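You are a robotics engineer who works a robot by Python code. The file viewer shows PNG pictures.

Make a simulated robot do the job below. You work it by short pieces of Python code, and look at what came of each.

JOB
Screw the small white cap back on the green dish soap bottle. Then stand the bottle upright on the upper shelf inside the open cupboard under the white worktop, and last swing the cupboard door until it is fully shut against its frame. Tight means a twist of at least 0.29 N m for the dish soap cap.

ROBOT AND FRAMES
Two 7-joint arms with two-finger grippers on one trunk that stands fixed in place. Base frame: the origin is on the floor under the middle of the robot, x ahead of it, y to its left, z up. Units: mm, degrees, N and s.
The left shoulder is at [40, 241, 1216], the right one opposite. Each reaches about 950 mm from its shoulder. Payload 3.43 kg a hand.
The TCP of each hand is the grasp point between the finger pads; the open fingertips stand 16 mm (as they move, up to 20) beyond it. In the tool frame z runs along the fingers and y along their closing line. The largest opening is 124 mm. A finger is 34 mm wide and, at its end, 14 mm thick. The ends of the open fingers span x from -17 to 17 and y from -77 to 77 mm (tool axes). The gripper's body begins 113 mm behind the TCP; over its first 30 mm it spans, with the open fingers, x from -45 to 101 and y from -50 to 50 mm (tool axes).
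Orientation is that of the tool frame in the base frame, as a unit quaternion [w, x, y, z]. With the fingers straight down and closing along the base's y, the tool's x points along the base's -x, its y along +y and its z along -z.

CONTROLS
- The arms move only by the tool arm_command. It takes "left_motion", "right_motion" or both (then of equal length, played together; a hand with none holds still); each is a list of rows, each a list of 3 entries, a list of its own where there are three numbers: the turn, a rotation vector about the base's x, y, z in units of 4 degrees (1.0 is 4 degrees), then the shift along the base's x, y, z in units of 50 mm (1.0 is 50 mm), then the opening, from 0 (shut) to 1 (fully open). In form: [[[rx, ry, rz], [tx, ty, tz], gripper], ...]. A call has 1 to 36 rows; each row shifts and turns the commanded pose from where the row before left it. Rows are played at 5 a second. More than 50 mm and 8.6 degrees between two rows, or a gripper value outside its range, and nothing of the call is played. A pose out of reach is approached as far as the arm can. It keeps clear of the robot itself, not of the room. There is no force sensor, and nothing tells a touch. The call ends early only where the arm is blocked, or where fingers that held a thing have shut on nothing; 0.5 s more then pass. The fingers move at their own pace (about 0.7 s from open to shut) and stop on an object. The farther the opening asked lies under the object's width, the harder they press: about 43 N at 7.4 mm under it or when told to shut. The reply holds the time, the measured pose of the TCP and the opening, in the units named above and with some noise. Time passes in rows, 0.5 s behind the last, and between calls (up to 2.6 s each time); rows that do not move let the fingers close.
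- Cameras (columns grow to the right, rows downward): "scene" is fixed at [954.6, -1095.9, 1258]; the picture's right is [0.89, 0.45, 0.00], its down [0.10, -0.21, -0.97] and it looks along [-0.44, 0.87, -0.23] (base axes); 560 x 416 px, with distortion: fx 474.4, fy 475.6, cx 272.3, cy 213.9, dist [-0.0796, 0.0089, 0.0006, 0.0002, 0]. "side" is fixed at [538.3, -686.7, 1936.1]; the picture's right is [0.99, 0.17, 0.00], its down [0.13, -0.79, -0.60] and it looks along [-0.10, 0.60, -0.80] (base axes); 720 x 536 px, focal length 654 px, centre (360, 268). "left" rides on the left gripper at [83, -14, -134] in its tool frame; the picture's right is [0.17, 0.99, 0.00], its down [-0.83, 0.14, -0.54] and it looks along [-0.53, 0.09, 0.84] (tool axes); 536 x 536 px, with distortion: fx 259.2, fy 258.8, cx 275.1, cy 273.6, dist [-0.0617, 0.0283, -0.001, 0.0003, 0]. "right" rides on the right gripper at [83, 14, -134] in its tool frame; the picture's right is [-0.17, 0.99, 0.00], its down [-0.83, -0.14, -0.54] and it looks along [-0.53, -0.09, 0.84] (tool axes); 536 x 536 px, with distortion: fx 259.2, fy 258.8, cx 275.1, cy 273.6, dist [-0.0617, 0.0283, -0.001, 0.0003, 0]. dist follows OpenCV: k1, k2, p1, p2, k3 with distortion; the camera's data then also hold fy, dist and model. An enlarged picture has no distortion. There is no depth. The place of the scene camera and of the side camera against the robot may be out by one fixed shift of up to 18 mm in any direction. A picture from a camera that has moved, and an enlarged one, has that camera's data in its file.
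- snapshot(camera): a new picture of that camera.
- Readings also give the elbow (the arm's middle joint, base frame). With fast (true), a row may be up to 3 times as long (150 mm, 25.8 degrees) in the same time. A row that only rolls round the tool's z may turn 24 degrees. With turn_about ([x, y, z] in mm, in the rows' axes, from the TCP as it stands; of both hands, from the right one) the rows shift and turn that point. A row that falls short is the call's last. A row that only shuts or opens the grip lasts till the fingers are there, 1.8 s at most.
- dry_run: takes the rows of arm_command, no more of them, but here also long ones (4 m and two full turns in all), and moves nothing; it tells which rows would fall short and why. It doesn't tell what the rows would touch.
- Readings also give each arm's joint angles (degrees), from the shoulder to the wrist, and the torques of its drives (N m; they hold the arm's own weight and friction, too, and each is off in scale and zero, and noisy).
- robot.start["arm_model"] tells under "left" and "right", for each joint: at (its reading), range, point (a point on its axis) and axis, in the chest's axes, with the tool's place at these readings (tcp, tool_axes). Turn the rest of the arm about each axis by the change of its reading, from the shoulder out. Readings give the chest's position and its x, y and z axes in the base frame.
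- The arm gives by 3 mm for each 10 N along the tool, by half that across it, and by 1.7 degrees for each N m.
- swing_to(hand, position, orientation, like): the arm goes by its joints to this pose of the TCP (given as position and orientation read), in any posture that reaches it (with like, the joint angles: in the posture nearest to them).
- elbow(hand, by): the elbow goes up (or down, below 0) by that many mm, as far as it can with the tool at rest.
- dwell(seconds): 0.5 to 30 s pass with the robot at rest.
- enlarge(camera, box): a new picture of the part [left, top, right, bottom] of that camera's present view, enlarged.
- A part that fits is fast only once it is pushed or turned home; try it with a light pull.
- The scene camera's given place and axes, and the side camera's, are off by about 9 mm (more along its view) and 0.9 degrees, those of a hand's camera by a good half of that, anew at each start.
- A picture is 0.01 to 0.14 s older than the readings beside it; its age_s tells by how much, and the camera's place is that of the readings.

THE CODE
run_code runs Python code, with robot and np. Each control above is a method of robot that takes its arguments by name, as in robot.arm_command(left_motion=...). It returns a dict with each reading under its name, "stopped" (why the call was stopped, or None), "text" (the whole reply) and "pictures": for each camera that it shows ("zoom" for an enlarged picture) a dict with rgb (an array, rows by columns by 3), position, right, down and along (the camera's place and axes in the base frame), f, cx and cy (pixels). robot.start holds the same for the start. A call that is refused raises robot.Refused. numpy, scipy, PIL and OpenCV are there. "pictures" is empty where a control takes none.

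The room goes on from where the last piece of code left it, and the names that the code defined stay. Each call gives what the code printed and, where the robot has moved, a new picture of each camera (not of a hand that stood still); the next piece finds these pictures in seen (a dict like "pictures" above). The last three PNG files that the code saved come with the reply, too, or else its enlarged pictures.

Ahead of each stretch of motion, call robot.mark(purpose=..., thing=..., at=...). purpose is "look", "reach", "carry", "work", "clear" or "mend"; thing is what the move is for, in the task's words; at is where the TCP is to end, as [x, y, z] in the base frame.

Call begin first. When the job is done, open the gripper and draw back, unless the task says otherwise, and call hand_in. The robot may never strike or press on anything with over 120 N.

Request:
begin()

```text
The code runs in /workdir/runs/start0.
time: 0.0
left_position: [291.7, 176.1, 1355.5]
left_orientation: [0.0, -0.024, 1.0, 0.0]
left_width: 123.9
left_joint angles: [157.5, 41.3, -103.8, 107.7, -81.8, 133.5, -158.2]
left_joint torques: [6.04, -3.84, 5.86, -6.7, 0.13, -0.03, 0.11]
left_elbow: [158.5, 460.7, 1487.2]
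right_position: [326.1, -93.1, 1276.0]
right_orientation: [-0.001, -0.023, 1.0, 0.0]
right_width: 124.1
right_joint angles: [125.6, 32.0, -76.7, 111.9, -97.7, 133.5, -142.4]
right_joint torques: [12.2, -1.14, 5.92, -3.29, -0.01, 0.07, -0.01]
right_elbow: [301.9, -406.8, 1412.2]
chest position: [1.0, 0.5, 1215.9]
chest axes: [[1.0, 0.0, 0.0], [0.0, 1.0, 0.0], [0.0, 0.0, 1.0]]
at 0 s; pictures: scene, right, left, side
```

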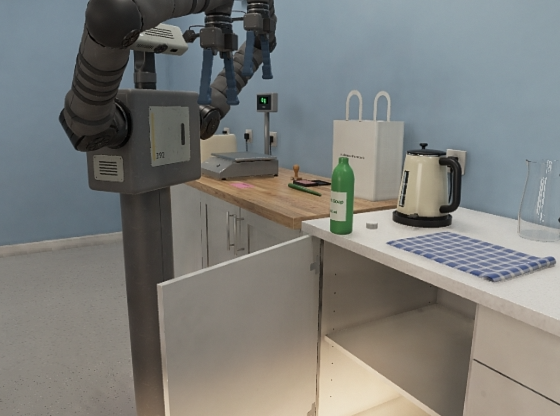

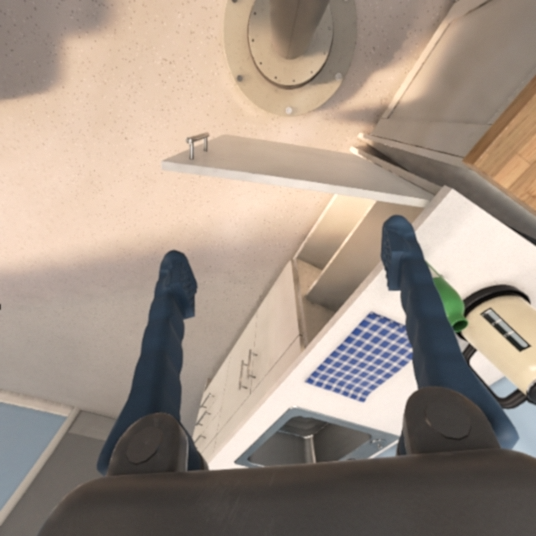

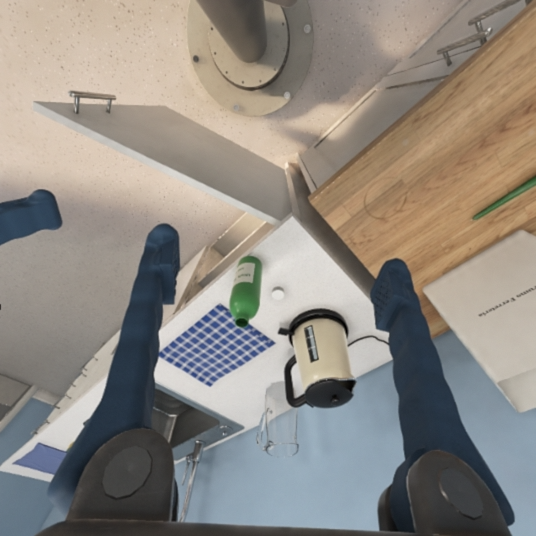

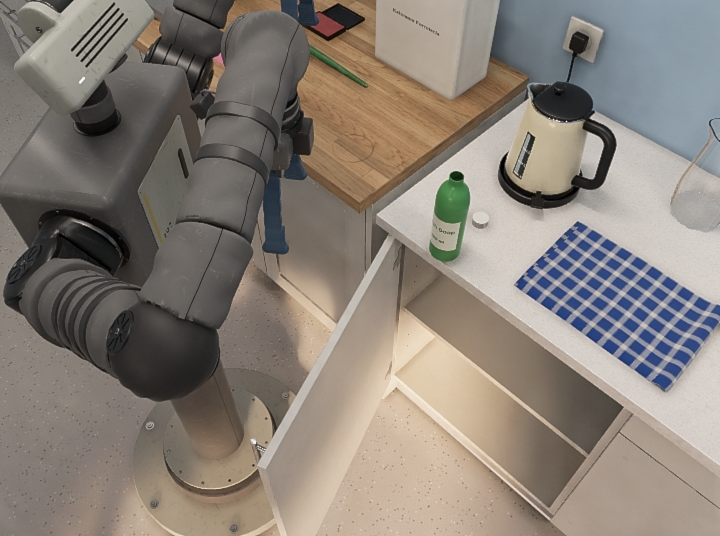

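```python
import json
s=robot.start
print(s.keys())
print(s['arm_model'])
for k,p in s['pictures'].items():
    print(k,{a:(b if a!='rgb' else b.shape) for a,b in p.items()})
print(s['text'])
```

```text
dict_keys(['stopped', 'text', 'time', 'left_position', 'left_orientation', 'left_width', 'left_joint angles', 'left_joint torques', 'left_elbow', 'right_position', 'right_orientation', 'right_width', 'right_joint angles', 'right_joint torques', 'right_elbow', 'chest position', 'chest axes', 'pictures', 'arm_model'])
{'left': {'at': [157.46, 41.32, -103.82, 107.66, -81.8, 133.46, -158.24], 'range': [[-66.0, 170.0], [-23.0, 147.0], [-147.0, 147.0], [2.0, 144.0], [-164.0, 164.0], [-164.0, 164.0], [-172.0, 172.0]], 'point': [[40.0, 168.3, 0.0], [40.0, 241.2, 0.0], [71.6, 313.8, 76.2], [160.0, 460.3, 269.7], [211.0, 377.7, 323.5], [291.8, 175.2, 383.8], [291.8, 175.1, 328.8]], 'axis': [[0.0, -1.0, 0.0], [-0.9236, 0.0, 0.3833], [-0.2879, -0.6602, -0.6937], [0.8364, 0.1794, -0.5179], [-0.3571, 0.8952, -0.2666], [0.281, 0.8195, 0.4994], [-0.0002, 0.001, 1.0]], 'slides': [False, False, False, False, False, False, False], 'tcp': [291.9, 174.9, 138.8], 'tool_axes': [[-0.9988, -0.0491, -0.0002], [-0.0491, 0.9988, -0.001], [0.0002, -0.001, -1.0]]}, 'right': {'at': [125.59, 31.98, -76.66, 111.92, -97.67, 133.5, -142.4], 'range': [[-66.0, 170.0], [-23.0, 147.0], [-147.0, 147.0], [2.0, 144.0], [-164.0, 164.0], [-164.0, 164.0], [-172.0, 172.0]], 'point': [[40.0, -168.4, 0.0], [40.0, -241.3, 0.0], [115.8, -299.4, 54.2], [301.6, -409.5, 196.0], [325.6, -312.6, 244.6], [327.1, -94.7, 305.2], [327.1, -94.5, 250.2]], 'axis': [[0.0, -1.0, 0.0], [0.5819, 0.0, -0.8132], [0.6898, -0.5297, 0.4936], [-0.6656, -0.1957, 0.7202], [0.0068, 0.9634, 0.2681], [-0.5601, 0.6618, -0.4983], [-0.0008, 0.0021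, -1.0]], 'slides': [False, False, False, False, False, False, False], 'tcp': [326.9, -94.1, 60.2], 'tool_axes': [[-0.9989, -0.0465, 0.0007], [-0.0465, 0.9989, 0.0022], [-0.0008, 0.0021, -1.0]]}}
scene {'position': array([  954.6, -1095.9,  1258. ]), 'right': array([0.8927, 0.4507, 0.    ]), 'down': array([ 0.1042, -0.2064, -0.9729]), 'along': array([-0.4385,  0.8685, -0.2312]), 'f': 474.4, 'cx': 272.3, 'cy': 213.9, 'fy': 475.6, 'dist': array([-0.0796,  0.0089,  0.0006,  0.0002,  0.    ]), 'model': 'radial', 'age_s': 0.069, 'rgb': (416, 560, 3)}
right {'position': array([ 243.3,  -83.1, 1410.2]), 'right': array([0.1204, 0.9927, 0.0015]), 'down': array([ 0.8373, -0.1024,  0.5371]), 'along': array([ 0.5334, -0.0634, -0.8434]), 'f': 259.2, 'cx': 275.1, 'cy': 273.6, 'fy': 258.8, 'dist': array([-0.0617,  0.0283, -0.001 ,  0.0003,  0.    ]), 'model': 'radial', 'age_s': 0.047, 'rgb': (536, 536, 3)}
left {'position': array([ 210.5,  158.1, 1488.2]), 'right': array([-0.2141,  0.9769, -0.0014]), 'down': array([0.8229, 0.1811, 0.5385]), 'along': array([ 0.5262,  0.1141, -0.8427]), 'f': 259.2, 'cx': 275.1, 'cy': 273.6, 'fy': 258.8, 'dist': array([-0.0617,  0.0283, -0.001 ,  0.0003,  0.    ]), 'model': 'radial', 'age_s': 0.047, 'rgb': (536, 536, 3)}
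side {'position': array([ 538.3, -686.7, 1936.1]), 'right': array([0.9858, 0.1677, 0.    ]), 'down': array([ 0.1335, -0.7851, -0.6048]), 'along': array([-0.1014,  0.5962, -0.7964]), 'f': 653.6, 'cx': 360.0, 'cy': 268.0, 'age_s': 0.094, 'rgb': (536, 720, 3)}
time: 0.0
left_position: [291.7, 176.1, 1355.5]
left_orientation: [0.0, -0.024, 1.0, 0.0]
left_width: 123.9
left_joint angles: [157.5, 41.3, -103.8, 107.7, -81.8, 133.5, -158.2]
left_joint torques: [6.04, -3.84, 5.86, -6.7, 0.13, -0.03, 0.11]
left_elbow: [158.5, 460.7, 1487.2]
right_position: [326.1, -93.1, 1276.0]
right_orientation: [-0.001, -0.023, 1.0, 0.0]
right_width: 124.1
right_joint angles: [125.6, 32.0, -76.7, 111.9, -97.7, 133.5, -142.4]
right_joint torques: [12.2, -1.14, 5.92, -3.29, -0.01, 0.07, -0.01]
right_elbow: [301.9, -406.8, 1412.2]
chest position: [1.0, 0.5, 1215.9]
chest axes: [[1.0, 0.0, 0.0], [0.0, 1.0, 0.0], [0.0, 0.0, 1.0]]
at 0 s; pictures: none, as the robot has not moved
```

```python
import cv2
from PIL import Image
from scipy.spatial.transform import Rotation as Rot
np.set_printoptions(suppress=True,precision=2,linewidth=160)
Z={}
def zoom(cam,box,name):
    r=robot.enlarge(camera=cam,box=box)
    p=r['pictures']['zoom']
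    Z[name]=p
    return p
def ray(p,u,v):
    if 'dist' in p and p['dist'] is not None:
        K=np.array([[p['f'],0,p['cx']],[0,p.get('fy',p['f']),p['cy']],[0,0,1.]])
        x,y=cv2.undistortPoints(np.array([[[u,v]]],float),K,np.array(p['dist'],float))[0,0]
    else:
        x=(u-p['cx'])/p['f'];y=(v-p['cy'])/p.get('fy',p['f'])
    d=np.array(p['along'])+x*np.array(p['right'])+y*np.array(p['down'])
    return np.array(p['position'],float),d/np.linalg.norm(d)
def proj(p,X):
    X=np.atleast_2d(np.array(X,float))-p['position']
    c=np.stack([X@p['right'],X@p['down'],X@p['along']],1)
    K=np.array([[p['f'],0,p['cx']],[0,p.get('fy',p['f']),p['cy']],[0,0,1.]])
    d=np.array(p['dist'],float) if p.get('dist') is not None else np.zeros(5)
    return cv2.projectPoints(c,np.zeros(3),np.zeros(3),K,d)[0][:,0].squeeze()
def tri(*obs):
    A=np.zeros((3,3));b=np.zeros(3);R=[ray(*o) for o in obs]
    for o,d in R:
        M=np.eye(3)-np.outer(d,d);A+=M;b+=M@o
    X=np.linalg.solve(A,b)
    return X,np.array([np.linalg.norm(np.cross(X-o,d)) for o,d in R])
def atz(p,u,v,z):
    o,d=ray(p,u,v);return o+d*(z-o[2])/d[2]
p=zoom('side',[400,160,520,280],'side_b');print({a:(b if a!='rgb' else b.shape) for a,b in p.items()})
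p=zoom('scene',[300,145,400,245],'scene_b')
p=zoom('left',[215,245,305,335],'left_b')
```

```text
{'position': array([ 538.3, -686.7, 1936.1]), 'right': array([0.99, 0.17, 0.  ]), 'down': array([ 0.13, -0.79, -0.6 ]), 'along': array([-0.1,  0.6, -0.8]), 'f': 2919.3, 'cx': -86.7, 'cy': 482.4, 'age_s': 0.094, 'rgb': (536, 720, 3)}
at 0 s; pictures: 002_zoom.png, 003_zoom.png, 004_zoom.png
```

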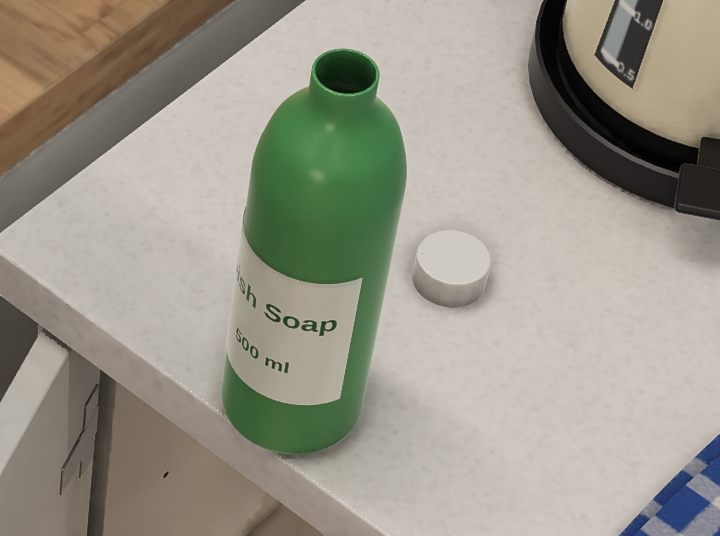

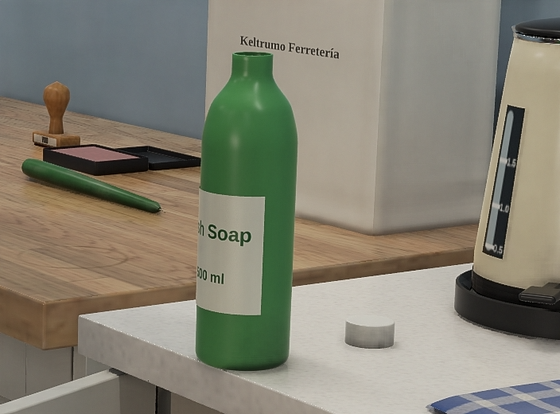

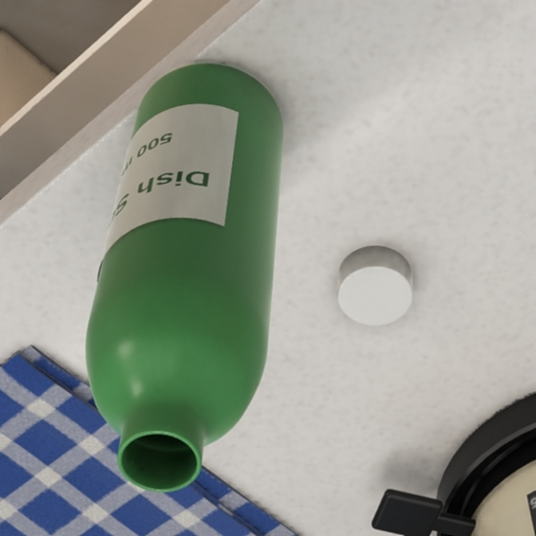

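```python
S=s['pictures']
for k in Z: print(k,Z[k]['rgb'].shape,Z[k]['f'],Z[k]['cx'],Z[k]['cy'],Z[k]['position'],Z[k]['along'])
a,b,c=Z['side_b'],Z['scene_b'],Z['left_b']
for n,o in dict(neck=[(a,345,72),(b,252,54),(c,159.5,461.5)],cap=[(a,452.5,257),(b,370,321),(c,375,296)],corner=[(a,-1,234),(b,78,316),(S['left'],292,214)]).items():
    print(n,tri(*o),tri(o[0],o[1]),tri(o[0],o[2]),tri(o[1],o[2]))
p=zoom('side',[240,200,640,536],'side_c')
p=zoom('scene',[140,200,500,416],'scene_c')
p=zoom('left',[20,70,320,370],'left_c')
```

```text
side_b (536, 720, 3) 2919.3 -86.7 482.4 [ 538.3 -686.7 1936.1] [-0.1  0.6 -0.8]
scene_b (414, 560, 3) 1954.2 -42.0 285.2 [  954.6 -1095.9  1258. ] [-0.44  0.87 -0.23]
left_b (536, 536, 3) 1531.2 358.0 169.7 [ 210.5  158.1 1488.2] [ 0.53  0.11 -0.84]
neck (array([ 558.4 ,  161.91, 1112.54]), array([ 9.67, 18.25, 11.77])) (array([ 556.54,  150.64, 1112.69]), array([12.94, 12.94])) (array([ 570.25,  167.33, 1109.42]), array([3.56, 3.56])) (array([ 550.2 ,  164.64, 1115.44]), array([13.93, 13.93]))
cap (array([624.01, 250.47, 915.92]), array([10.13, 18.28, 11.03])) (array([621.88, 238.56, 917.87]), array([13.28, 13.28])) (array([636.46, 257.73, 909.75]), array([2.69, 2.69])) (array([617.08, 251.85, 917.82]), array([13.86, 13.86]))
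corner (array([405.56, 237.81, 896.19]), array([17.15, 20.28,  4.06])) (array([406.8 , 229.  , 900.07]), array([18.46, 18.46])) (array([415.61, 245.66, 890.56]), array([6.52, 6.52])) (array([396.82, 235.69, 895.77]), array([11.73, 11.73]))
at 0 s; pictures: 005_zoom.png, 006_zoom.png, 007_zoom.png
```

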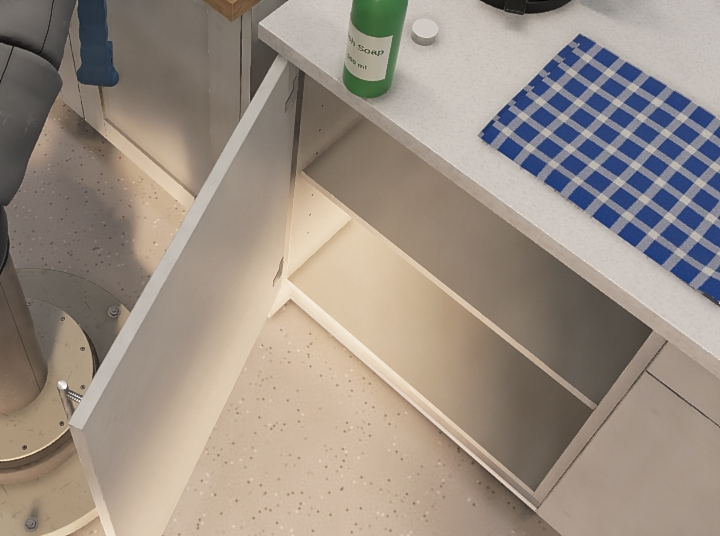

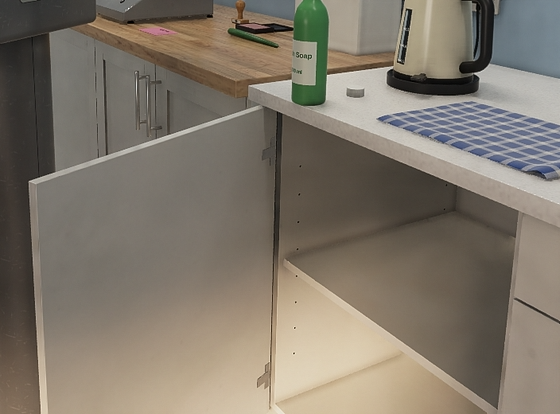

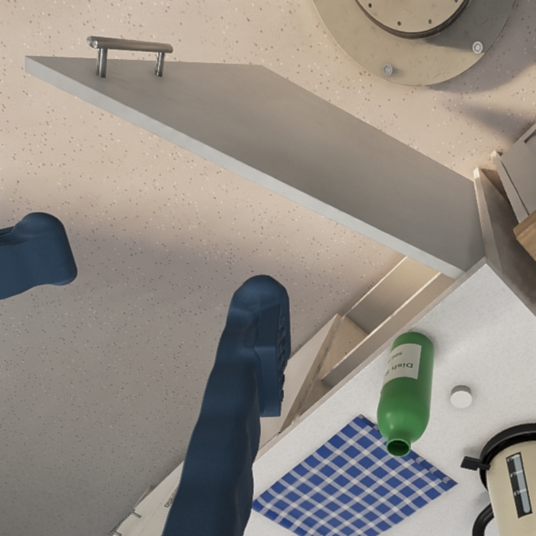

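```python
p=zoom('right',[380,170,536,350],'right_b')
p=zoom('right',[140,100,320,280],'right_d')
p=zoom('right',[260,220,450,410],'right_c')
```

```text
at 0 s; pictures: 008_zoom.png, 009_zoom.png, 010_zoom.png
```

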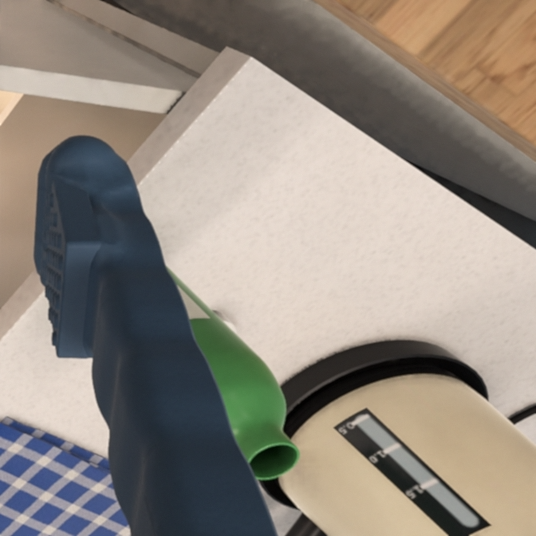

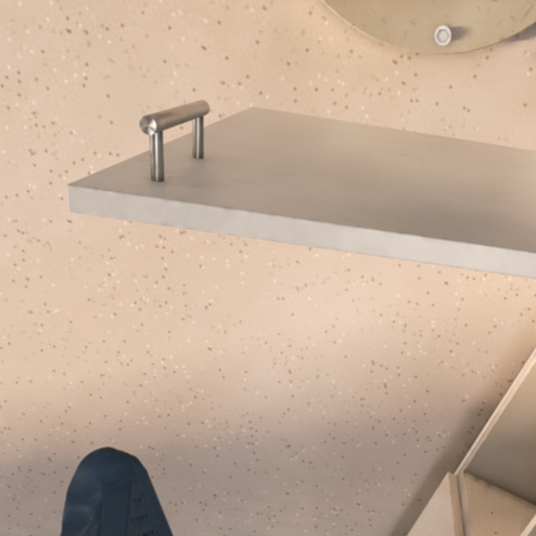

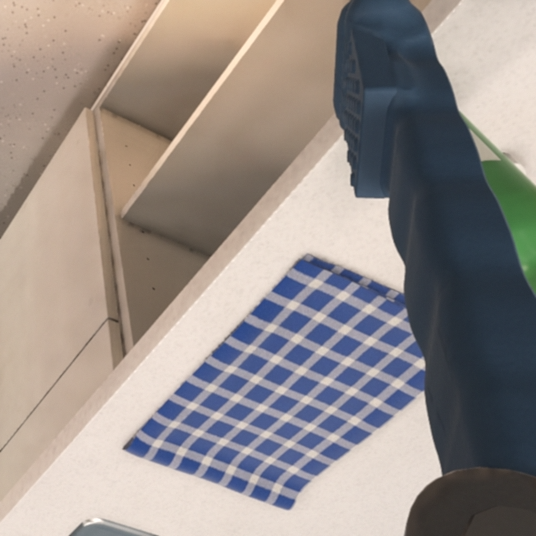

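```python
p=zoom('side',[500,210,720,410],'side_t')
p=zoom('scene',[375,195,560,325],'scene_t')
p=zoom('left',[145,260,285,400],'left_t')
```

```text
at 0 s; pictures: 011_zoom.png, 012_zoom.png, 013_zoom.png
```

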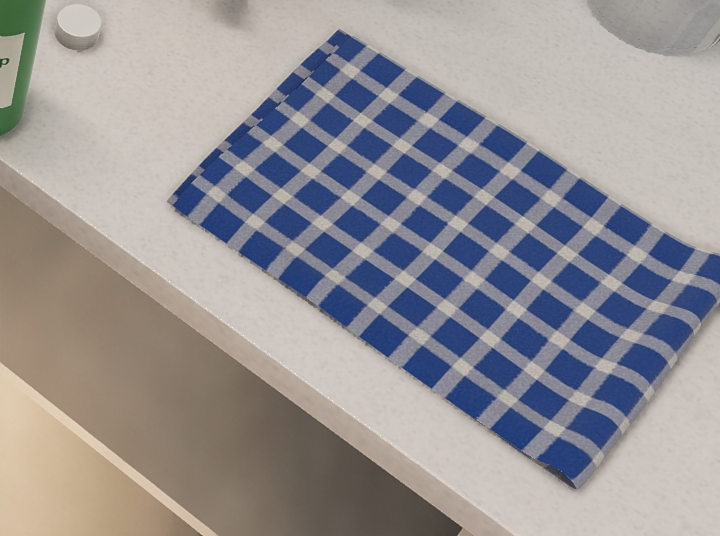

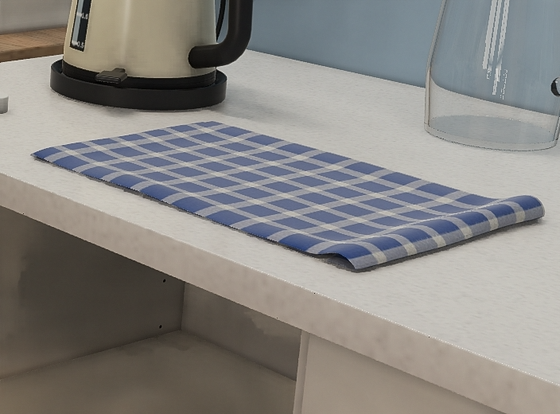

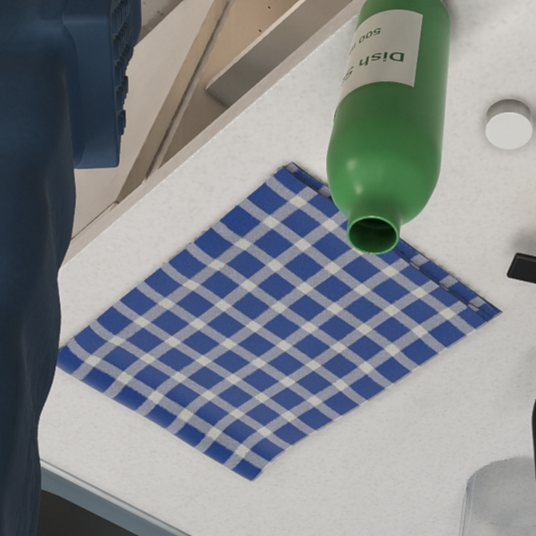

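```python
p=zoom('side',[230,140,350,270],'side_f')
p=zoom('scene',[180,20,300,120],'scene_f')
p=zoom('side',[120,360,320,536],'side_d')
```

```text
at 0 s; pictures: 014_zoom.png, 015_zoom.png, 016_zoom.png
```

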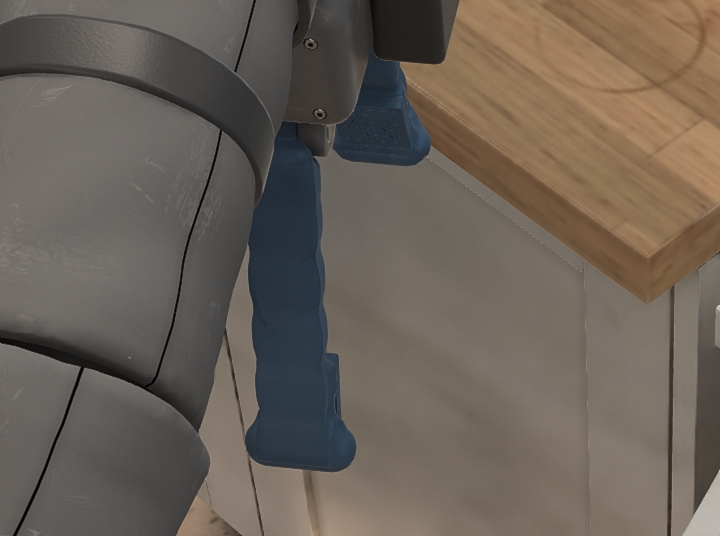

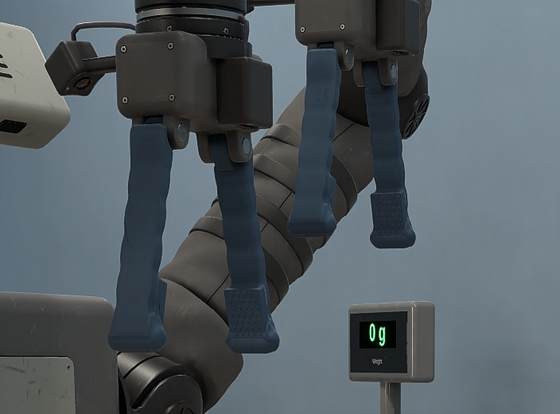

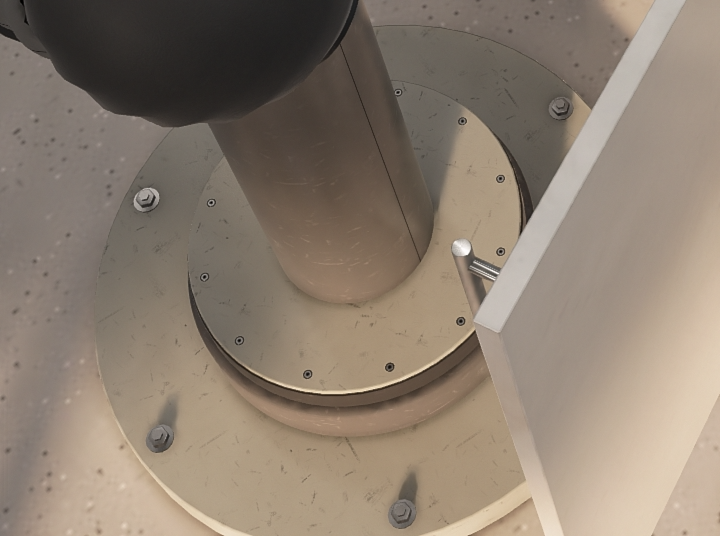

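```python
from scipy.optimize import least_squares
def q2R(q): return Rot.from_quat([q[1],q[2],q[3],q[0]]).as_matrix()
def R2q(R):
    q=Rot.from_matrix(R).as_quat(); return [q[3],q[0],q[1],q[2]]
for k in S: Z[k+'_0']=S[k]
CAMS=['scene','side','left','right']
CAL={k:np.zeros(6) for k in CAMS}
def cor(name,cal=None):
    p=Z[name]; c=(cal or CAL)[name.split('_')[0]]
    R=np.stack([p['right'],p['down'],p['along']],1)
    u,_,vt=np.linalg.svd(R);R=u@vt
    R2=R@Rot.from_rotvec(np.radians(c[:3])).as_matrix()
    q=dict(p);q['position']=p['position']+R@c[3:]
    q['right'],q['down'],q['along']=R2.T
    return q
OBS={
'neck':[('side_b',345,72,1.5),('scene_b',252,54,1.5),('left_b',159.5,461.5,1.5),('right_b',273,460.5,1.5)],
'cap':[('side_b',452.5,257,1.5),('scene_b',370,321,1.5),('left_b',375,296,1.5)],
'wtop':[('side_c',259,23,1.5),('scene_b',78,316,1.5),('right_b',252,57,1.5),('left_c',487,260,1.5)],
'wbot':[('side_c',260,40,2),('scene_b',78,355,2),('right_b',227,46,1.5)],
'tA':[('side_t',167,203,2),('scene_t',31,153,2),('left_t',293,163,2),('right_c',307,255,2)],
'tB':[('side_t',340,30,2),('left_t',501,312,2)],
'tC':[('side_t',577,489,3),('scene_t',355,269,3),('right_c',123,449,3)],
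'dO':[('side_d',474,320,1.5),('right_d',68,185,1.5),('left_c',25,56,1.5),('scene_c',29,181,1.5)],
'dI':[('side_d',499,332,1.5),('right_d',70,211,1.5),('left_c',26,71,1.5),('scene_c',37,183,1.5)],
'hT':[('side_d',461,247,1.5),('right_d',148,124,1.5),('left_c',91,42,1.5)],
'shR':[('side_c',597,405,2),('right_c',124,217,2)],
'shL':[('side_c',304,170,2),('scene_c',285,259,2)],
'dHI':[('side_c',291,62,3),('left_c',456,278,3),('right_b',166,113,5)],
'dBO':[('right_d',254,106,2),('left_c',262,65,2)],
'wood':[('side_f',650,258,3),('scene_b',46,305,3),('left_c',514,233,2)],
}
del OBS['dHI']
KNOWN=[]
for h,obs in (('right',[(-1,'scene_f',137,351),(1,'scene_f',254,352),(-1,'side_f',301,460),(1,'side_f',382,155)]),('left',[(-1,'scene_f',312,236),(1,'scene_f',393,248)])):
    P=np.array(s[h+'_position']);R=q2R(s[h+'_orientation'])
    for sg,n,u,v in obs:
        KNOWN.append((P+R@np.array([0,sg*69,16]),n,u,v,4 if 'scene' in n else 10))
def BA(verbose=True):
    names=list(OBS)
    X0=[tri(*[(cor(n),u,v) for n,u,v,_ in OBS[k]])[0] for k in names]
    def unpack(x):
        return {k:x[6*i:6*i+6] for i,k in enumerate(CAMS)},x[24:].reshape(-1,3)
    def res(x):
        cal,X=unpack(x);r=[];cc={}
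        def C(n):
            if n not in cc: cc[n]=cor(n,cal)
            return cc[n]
        for k,P in zip(names,X):
            for n,u,v,sg in OBS[k]: r+=list((proj(C(n),P)-[u,v])/sg)
        for P,n,u,v,sg in KNOWN: r+=list((proj(C(n),P)-[u,v])/sg)
        for k in CAMS:
            sc=np.array([.6,.6,.6,9,9,12]) if k in('scene','side') else np.array([.35,.35,.35,3,3,4])
            r+=list(cal[k]/sc)
        return np.array(r)
    x0=np.concatenate([np.concatenate([CAL[k] for k in CAMS]),np.ravel(X0)])
    o=least_squares(res,x0,loss='soft_l1',f_scale=2)
    cal,X=unpack(o.x);CAL.update(cal)
    cov=np.linalg.inv(o.jac.T@o.jac);sd=np.sqrt(np.diag(cov))
    if verbose:
        for i,k in enumerate(CAMS): print(k,cal[k],sd[6*i:6*i+6])
        for i,(k,P) in enumerate(zip(names,X)): print(k,P,sd[24+3*i:27+3*i],[round(float(np.linalg.norm(proj(cor(n),P)-[u,v])),1) for n,u,v,_ in OBS[k]])
        print([ (proj(cor(n),P)-[u,v]) for P,n,u,v,_ in KNOWN])
    return dict(zip(names,X))
PT=BA()
```

```text
scene [0.74 0.81 0.02 3.52 4.59 0.92] [0.25 0.25 0.27 5.43 5.64 8.09]
side [ 0.11 -0.21 -0.28 -1.32 -8.05 -7.32] [0.26 0.25 0.23 4.58 4.92 6.2 ]
left [-0.17  0.03  0.15  0.75 -2.86  6.21] [0.23 0.25 0.22 2.48 2.17 2.74]
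right [ 0.17 -0.14 -0.09 -2.5   2.23 -1.33] [0.24 0.25 0.21 2.53 2.13 1.82]
neck [ 560.97  169.97 1118.78] [2.28 2.69 2.21] [0.4, 0.5, 1.2, 1.5]
cap [627.14 257.72 923.53] [3.02 3.62 3.44] [1.0, 1.0, 0.5]
wtop [408.25 243.32 906.25] [2.52 3.52 3.35] [0.7, 0.5, 1.0, 2.3]
wbot [408.97 244.   875.47] [2.66 3.77 3.72] [2.2, 1.0, 0.5]
tA [703.38 105.31 909.04] [3.4 3.3 3.6] [2.1, 1.7, 1.3, 0.7]
tB [831.26 296.79 907.93] [4.49 4.63 4.78] [1.0, 1.1]
tC [973.23 -81.69 909.28] [4.94 4.06 4.42] [0.4, 0.2, 0.6]
dO [ 296.63 -318.22  871.76] [2.6  3.06 3.55] [0.3, 0.1, 0.1, 0.4]
dI [ 312.29 -322.24  871.96] [2.61 3.07 3.55] [0.4, 0.5, 1.0, 1.0]
hT [ 269.7  -265.35  836.74] [2.65 2.99 3.99] [0.2, 0.6, 0.7]
shR [948.47 -41.17 515.54] [ 7.11  5.34 10.27] [0.1, 0.1]
shL [485.4  284.65 514.88] [4.96 9.11 9.63] [0.2, 0.3]
dBO [ 294.95 -316.57  146.62] [ 5.51 10.64 38.82] [0.5, 0.8]
wood [367.75 272.03 904.78] [2.78 4.23 3.99] [2.4, 1.5, 4.3]
[array([0.62, 0.26]), array([-1.79,  0.81]), array([0.41, 1.18]), array([-1.16,  7.42]), array([ 0.98, -0.13]), array([ 0.66, -0.92])]
at 0 s; pictures: none, as the robot has not moved
```

```python
p=zoom('side',[60,0,380,240],'side_arm')
p=zoom('scene',[50,0,300,185],'scene_arm')
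p=zoom('scene',[290,210,400,300],'scene_h')
```

```text
at 0 s; pictures: 017_zoom.png, 018_zoom.png, 019_zoom.png
```

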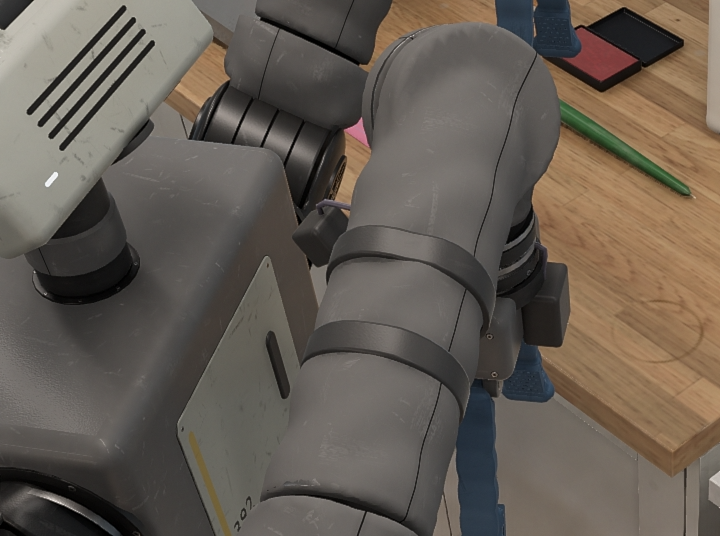

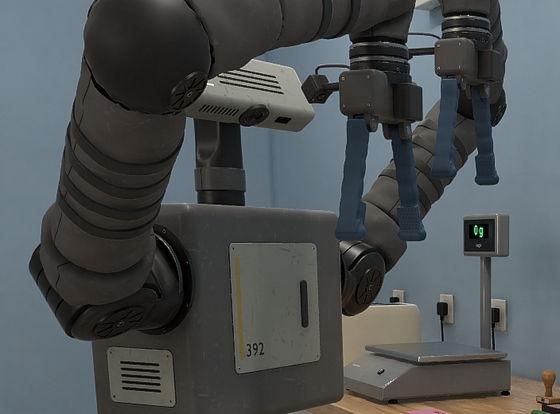

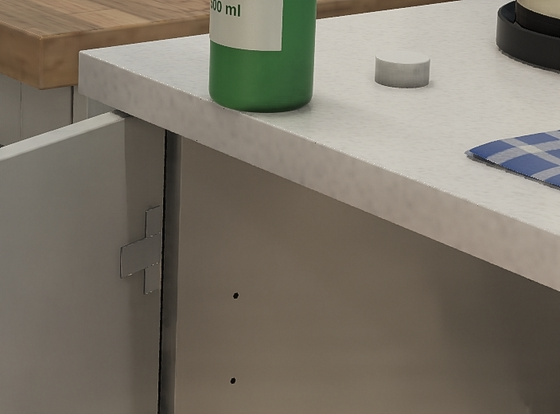

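```python
p=zoom('side',[350,200,500,330],'side_h')
p=zoom('side',[520,390,680,530],'side_r')
p=zoom('scene',[300,285,490,416],'scene_s')
```

```text
at 0 s; pictures: 020_zoom.png, 021_zoom.png, 022_zoom.png
```

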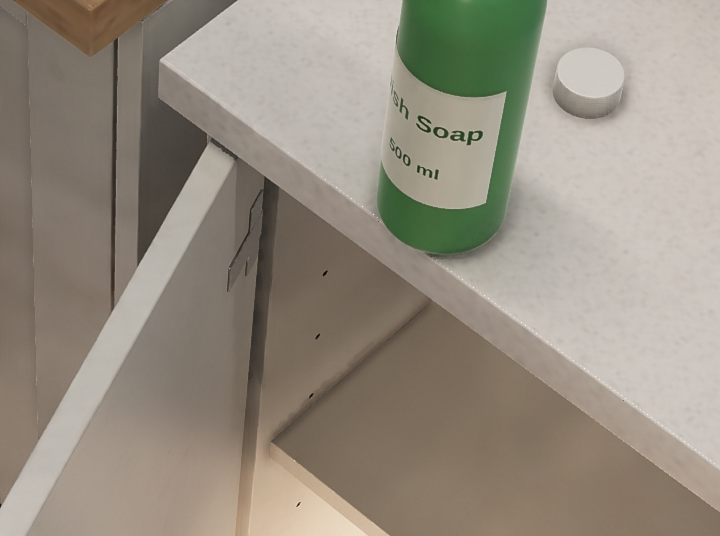

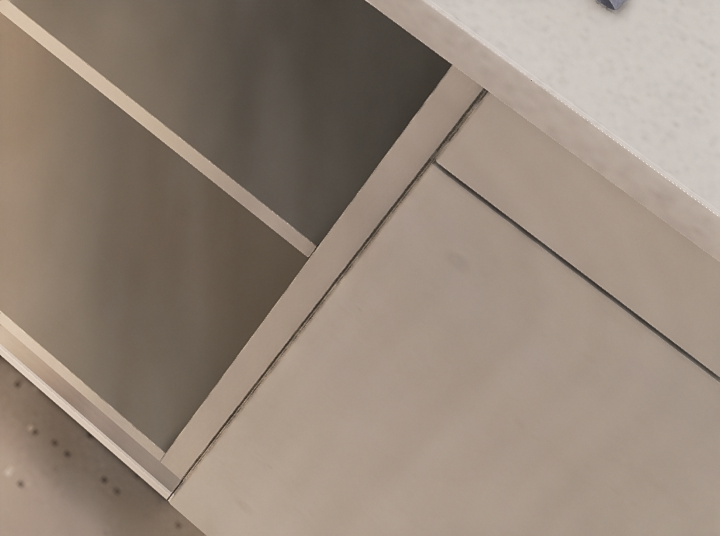

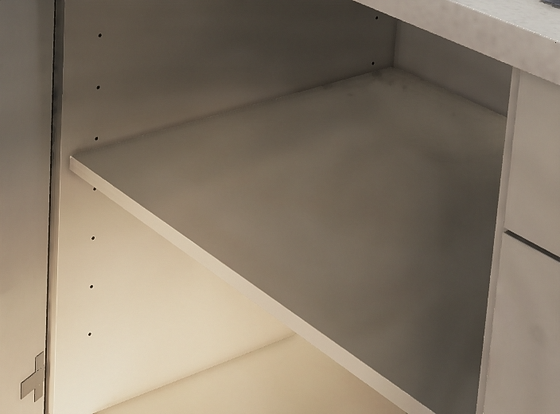

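```python
OBS['wtop']=[('side_h',159,60,1.5),('scene_h',79,51,1.5),('right_b',252,57,1.5),('left_c',487,260,1.5)]
OBS['wbot']=[('side_h',160,99,2),('scene_h',79,92,2),('right_b',227,46,1.5)]
OBS['shL']=[('side_h',271,441,2),('scene_s',70,155,1.5)]
OBS['hole1']=[('side_h',325,273,1),('scene_h',236,296,1)]
OBS['hole2']=[('side_h',317.5,336,1),('scene_h',233,381,1),('scene_s',100,35,1)]
OBS['hole3']=[('side_h',311,396,1),('scene_s',98.5,88,1)]
OBS['drw']=[('side_r',436,162,2),('scene_s',505,231,1.5),('right_c',108,319,1.5)]
OBS['dHI']=[('side_h',236,160,2),('scene_h',125,118,2),('right_b',166,113,3)]
OBS['wood']=[('side_f',650,258,3),('scene_b',46,305,3)]
del OBS['shR']
PT=BA()
ZT=PT['wtop'][2]
e=[atz(cor('side_h'),720,471,ZT),atz(cor('side_r'),420,0,ZT),atz(cor('side_r'),720,218,ZT),atz(cor('side_t'),0,157,ZT),atz(cor('side_t'),515,536,ZT),atz(cor('right_c'),0,524,ZT),atz(cor('scene_t'),560,389,ZT)]
for x in e: print(x,np.degrees(np.arctan2(*(x-PT['wtop'])[1::-1])))
```

```text
scene [ 0.48 -0.01  0.82 18.99  0.98 -5.42] [0.24 0.28 0.28 6.34 5.52 8.22]
side [  0.37   0.59  -0.03 -19.99  -1.29  -1.18] [0.24 0.28 0.24 5.11 4.46 6.17]
left [-0.12  0.19  0.14  0.62 -6.13  4.84] [0.25 0.26 0.22 2.49 2.46 2.76]
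right [ 0.43 -0.16  0.01 -2.35  0.75  0.32] [0.26 0.25 0.21 2.52 2.07 1.85]
neck [ 559.93  170.47 1114.59] [2.42 2.75 2.34] [1.4, 0.7, 1.6, 0.6]
cap [627.03 259.79 917.39] [3.27 3.72 3.71] [3.2, 5.9, 0.7]
wtop [406.93 244.82 902.47] [2.84 3.58 3.45] [4.6, 7.0, 0.5, 3.7]
wbot [407.21 244.59 873.13] [2.98 3.83 3.79] [6.5, 7.2, 0.7]
tA [702.5  105.96 903.36] [3.57 3.4  3.73] [1.3, 1.0, 1.3, 0.8]
tB [834.44 300.1  900.56] [4.72 4.81 5.12] [1.7, 1.9]
tC [973.44 -82.02 901.67] [5.12 4.24 4.64] [1.5, 1.2, 0.7]
dO [ 292.99 -316.71  871.46] [2.84 3.1  3.63] [0.1, 0.5, 0.0, 2.0]
dI [ 308.5  -320.78  871.49] [2.85 3.11 3.63] [0.6, 0.8, 0.9, 0.9]
hT [ 266.6  -263.79  836.71] [2.9  3.02 4.03] [1.1, 1.0, 0.7]
shL [484.26 287.21 509.22] [4.8  6.29 7.03] [3.9, 13.3]
dBO [ 289.07 -315.21  142.95] [ 5.93 10.66 39.27] [0.0, 0.0]
wood [368.03 274.89 900.82] [3.37 5.56 4.69] [3.9, 8.3]
hole1 [508.95 252.74 736.19] [3.62 4.4  4.57] [2.5, 8.8]
hole2 [511.41 255.35 673.58] [3.96 4.64 5.02] [6.3, 2.5, 1.9]
hole3 [508.98 257.17 609.09] [4.   5.01 5.64] [1.0, 2.6]
drw [949.21 -82.29 720.64] [5.27 4.2  5.16] [1.7, 1.4, 1.2]
dHI [453.12 214.07 867.79] [3.08 3.86 3.81] [4.1, 6.6, 1.1]
[array([-3.91,  5.04]), array([-4.56,  2.67]), array([16.85, -6.52]), array([10.05, -0.81]), array([-1.85,  0.37]), array([-0.47, -2.61])]
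[701.49  37.46 902.47] -35.144846242137696
[884.13 -92.88 902.47] -35.28616872598522
[1005.04 -178.18  902.47] -35.26900199362706
[578.59 127.4  902.47] -34.374682503677114
[ 928.67 -123.88  902.47] -35.247685805368484
[1106.82 -245.83  902.47] -35.032260509957204
[1084.05 -237.96  902.47] -35.4885818493066
at 0 s; pictures: none, as the robot has not moved
```

```python
OBS['hole1']=[('side_h',325,273,1),('scene_h',233,381,1),('scene_s',100,35,1)]
OBS['hole2']=[('side_h',317.5,336,1),('scene_s',98.5,88,1)]
OBS['hole3']=[('side_h',311,396,1),('scene_s',96.5,139,1)]
PT=BA()
ZT=PT['wtop'][2]
e=[atz(cor('side_h'),720,471,ZT),atz(cor('side_r'),420,0,ZT),atz(cor('side_r'),720,218,ZT),atz(cor('side_t'),0,157,ZT),atz(cor('side_t'),515,536,ZT),atz(cor('right_c'),0,524,ZT),atz(cor('scene_t'),560,389,ZT)]
for x in e: print(x,np.degrees(np.arctan2(*(x-PT['wtop'])[1::-1])))
# bottle profile from scene_b
p=cor('scene_b');im=p['rgb'].astype(int)
g=(im[...,1]-np.maximum(im[...,0],im[...,2]))>12
for v in list(range(52,200,8))+[325,335,345,355,360,365,370]:
    xs=np.where(g[v,185:310])[0]+185
    if len(xs)<2: continue
    out=[]
    for u in (xs.min()-.5,xs.max()+.5):
        o,d=ray(p,u,v);hd=(PT['neck']-o)[:2];L=np.linalg.norm(hd);hd/=L
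        out.append(o+d*L/(d[:2]@hd))
    print(v,(out[0]+out[1])/2,round(np.linalg.norm(out[0]-out[1]),1))
for n,w in (('side_b',75.5),('left_b',74),('scene_h',55)):
    p=cor(n);print('cap d',w*((PT['cap']-p['position'])@p['along'])/p['f'])
for n,w in (('side_b',68),('left_b',85)):
    p=cor(n);print('neck d',w*((PT['neck']-p['position'])@p['along'])/p['f'])
print('kettle knob',tri((cor('side_0'),559,88),(cor('scene_0'),423,144),(cor('left_0'),331,398)))
print('kettle spout',tri((cor('side_0'),528,85),(cor('left_0'),356,383)))
print('kettle lever',tri((cor('side_b'),700,185),(cor('left_b'),408,512)))
```

```text
scene [0.64 0.85 0.03 2.7  2.73 0.76] [0.23 0.23 0.25 5.04 5.31 7.96]
side [ 0.14 -0.16 -0.25 -2.37 -7.66 -8.13] [0.24 0.23 0.22 4.07 4.42 6.08]
left [-0.18  0.1   0.12  0.54 -3.1   5.03] [0.24 0.25 0.21 2.48 2.15 2.66]
right [ 0.23 -0.1  -0.07 -2.61  2.86 -1.55] [0.23 0.24 0.2  2.5  2.09 1.78]
neck [ 561.18  170.34 1118.74] [2.27 2.69 2.15] [0.2, 0.8, 0.9, 1.1]
cap [627.47 258.58 923.  ] [3.   3.6  3.39] [0.8, 0.8, 0.4]
wtop [408.31 244.01 906.36] [2.45 3.45 3.27] [0.3, 0.1, 0.9, 2.8]
wbot [408.99 243.99 876.88] [2.57 3.65 3.59] [1.3, 0.8, 0.6]
tA [703.67 105.78 908.75] [3.38 3.3  3.55] [2.1, 1.7, 1.4, 0.7]
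tB [832.26 298.02 907.09] [4.46 4.63 4.72] [1.0, 1.1]
tC [973.48 -81.81 909.36] [4.9  4.05 4.3 ] [0.3, 0.1, 0.5]
dO [ 296.44 -318.13  871.93] [2.56 3.05 3.48] [0.2, 0.2, 0.2, 0.5]
dI [ 312.1  -322.16  872.1 ] [2.57 3.07 3.48] [0.5, 0.4, 0.8, 1.0]
hT [ 269.5  -265.22  836.94] [2.62 2.98 3.89] [0.3, 0.7, 0.8]
shL [482.6  282.06 517.04] [4.06 5.82 6.56] [0.1, 0.1]
dBO [ 294.18 -315.62  147.59] [ 5.45 10.52 38.63] [0.3, 0.5]
wood [368.21 275.39 903.3 ] [2.92 5.23 4.42] [0.3, 0.5]
hole1 [503.7  313.54 657.62] [3.49 4.86 4.99] [0.1, 0.4, 0.5]
hole2 [503.55 314.59 591.86] [3.73 5.25 5.67] [0.1, 0.2]
hole3 [503.71 313.77 527.74] [3.96 5.52 6.16] [0.0, 0.0]
drw [950.19 -81.92 728.14] [4.99 3.96 4.79] [1.0, 0.5, 0.9]
dHI [454.53 213.46 871.78] [2.66 3.7  3.61] [0.4, 0.4, 0.7]
[array([0.57, 0.41]), array([-1.94,  0.62]), array([1.3 , 1.67]), array([-0.76,  8.22]), array([ 0.72, -0.65]), array([ 0.33, -1.66])]
[703.24  37.9  906.36] -34.94703244242307
[887.14 -90.85 906.36] -34.966209393367855
[1008.74 -175.01  906.36] -34.909794595966865
[579.35 126.85 906.36] -34.410594167694676
[ 931.94 -121.44  906.36] -34.91139296683192
[1112.84 -245.41  906.36] -34.78676659767268
[1082.71 -230.19  906.36] -35.11283456227031
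52 [ 559.35  169.77 1119.87] 21.9
60 [ 560.79  170.22 1114.55] 27.2
68 [ 560.97  170.28 1109.19] 27.2
76 [ 560.52  170.14 1103.81] 28.6
84 [ 560.69  170.19 1098.43] 33.9
92 [ 560.54  170.14 1093.04] 42.6
100 [ 560.38  170.09 1087.64] 49.9
108 [ 560.55  170.15 1082.23] 55.3
116 [ 560.72  170.2  1076.81] 58.0
124 [ 560.58  170.16 1071.38] 61.4
132 [ 560.43  170.11 1065.94] 63.5
140 [ 560.62  170.17 1060.49] 63.5
148 [ 560.8   170.23 1055.04] 63.6
156 [ 560.98  170.28 1049.57] 63.7
164 [ 560.85  170.24 1044.09] 64.4
172 [ 560.71  170.2  1038.6 ] 63.8
180 [ 560.9   170.26 1033.1 ] 63.8
188 [ 560.76  170.21 1027.59] 63.2
196 [ 573.52  174.21 1022.47] 36.9
325 [560.71 170.2  931.65] 64.3
335 [560.62 170.17 924.53] 63.6
345 [560.85 170.24 917.4 ] 63.7
355 [561.09 170.32 910.26] 62.4
360 [560.9  170.26 906.66] 57.7
365 [561.38 170.41 903.1 ] 44.6
cap d 35.407444568403356
cap d 33.941867127561814
cap d 35.53044054616616
neck d 27.19889983519749
neck d 27.334684568456886
kettle knob (array([ 735.59,  409.52, 1146.77]), array([5.16, 2.51, 6.87]))
kettle spout (array([ 681.44,  448.57, 1127.62]), array([2.96, 2.96]))
kettle lever (array([735.19, 299.31, 948.15]), array([1.32, 1.32]))
at 0 s; pictures: none, as the robot has not moved
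```

```python
AM=s['arm_model'];CH=np.array(s['chest position'])
def rotm(a,th):
    K=np.array([[0,-a[2],a[1]],[a[2],0,-a[0]],[-a[1],a[0],0]]);return np.eye(3)+np.sin(th)*K+(1-np.cos(th))*K@K
for h in AM:
    AM[h]['A']=np.array([np.array(a)/np.linalg.norm(a) for a in AM[h]['axis']]);AM[h]['P']=np.array(AM[h]['point'])
def FK(h,q):
    m=AM[h];R=np.eye(3);t=np.zeros(3);pts=[];ax=[]
    for i in range(7):
        a=m['A'][i];p=m['P'][i]
        pts.append(R@p+t+CH);ax.append(R@a)
        Ri=rotm(a,np.radians(q[i]-m['at'][i]))
        t=R@(p-Ri@p)+t;R=R@Ri
    return R@np.array(m['tcp'])+t+CH,R@np.array(m['tool_axes']).T,np.array(pts),np.array(ax)
for h in ('left','right'):
    P,R,pts,ax=FK(h,s[h+'_joint angles']);print(P,R,pts[3],pts[5])
    P,R,pts,ax=FK(h,[0]*7);print(P,R,pts,ax)
ang=np.radians(-34.9);U=np.array([np.cos(ang),np.sin(ang),0]);N=np.array([-np.sin(ang),np.cos(ang),0]);W=np.array([*PT['wtop'][:2],0])
def toC(X): X=np.array(X,float)-W;return np.stack([X@U,X@N,X[...,2]],-1)
def frC(u,n,z): return W+u*U+n*N+np.array([0,0,z])
for k in PT: print(k,toC(PT[k]))
r=robot.dry_run(left_motion=[[[0,0,0],[(627-291.7)/50,(258-176)/50,(1150-1355)/50],1],[[0,0,0],[0,0,-4.4],1]])
print(r)
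```

```text
[ 292.49  175.35 1354.74] [[-1.   -0.05  0.  ]
 [-0.05  1.    0.  ]
 [-0.   -0.   -1.  ]] [ 160.83  460.7  1485.76] [ 292.33  175.41 1599.74]
[ 41.06 241.72 271.9 ] [[-1.  0. -0.]
 [ 0.  1. -0.]
 [-0. -0. -1.]] [[  41.    168.8  1215.9 ]
 [  41.    241.7  1215.9 ]
 [  41.02  241.76 1106.01]
 [  72.27  241.73  849.61]
 [  41.01  241.74  743.11]
 [  41.02  241.71  516.9 ]
 [  41.01  241.75  461.9 ]] [[ 0.   -1.    0.  ]
 [ 1.    0.    0.  ]
 [-0.    0.    1.  ]
 [-0.   -1.    0.  ]
 [ 0.    0.    1.  ]
 [-0.   -0.87  0.5 ]
 [ 0.    0.    1.  ]]
[ 328.2   -93.74 1276.07] [[-1.   -0.05 -0.  ]
 [-0.05  1.    0.  ]
 [ 0.    0.   -1.  ]] [ 302.53 -409.11 1411.9 ] [ 328.34  -94.33 1521.07]
[  40.72 -240.93  271.9 ] [[-1.  0. -0.]
 [ 0.  1. -0.]
 [ 0.  0. -1.]] [[  41.   -167.9  1215.9 ]
 [  41.   -240.8  1215.9 ]
 [  40.96 -240.73 1106.09]
 [  72.14 -240.75  849.61]
 [  40.89 -240.82  743.07]
 [  40.86 -240.89  516.9 ]
 [  40.77 -240.92  461.9 ]] [[ 0.   -1.    0.  ]
 [-1.    0.    0.  ]
 [-0.   -0.   -1.  ]
 [ 0.   -1.    0.  ]
 [-0.   -0.   -1.  ]
 [-0.   -0.87 -0.5 ]
 [-0.   -0.   -1.  ]]
neck [ 167.52   27.04 1118.74]
cap [171.41 137.34 923.  ]
wtop [  0.     0.   906.36]
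wbot [  0.57   0.38 876.88]
tA [321.32  55.62 908.75]
tB [316.8  286.86 907.09]
tC [649.93  56.14 909.36]
dO [ 229.87 -525.05  871.93]
dI [ 245.02 -519.39  872.1 ]
hT [ 177.5  -497.07  836.94]
shL [ 39.15  73.71 517.04]
dBO [ 226.58 -524.28  147.59]
wood [-50.85   2.8  903.3 ]
hole1 [ 38.45 111.6  657.62]
hole2 [ 37.72 112.37 591.86]
hole3 [ 38.33 111.8  527.74]
drw [630.9   42.73 728.14]
dHI [ 55.38   1.39 871.78]
{'stopped': None, 'text': 'left hand would fall short: row 1, 2 (row 1: joint 7 at its end (1 is at the shoulder); short by 86.0 mm and 1.0 degrees; another posture of the arm reaches the last pose)', 'left hand would fall short': 'row 1, 2 (row 1: joint 7 at its end (1 is at the shoulder); short by 86.0 mm and 1.0 degrees; another posture of the arm reaches the last pose)', 'pictures': {}}
at 0 s; pictures: scene, side
```

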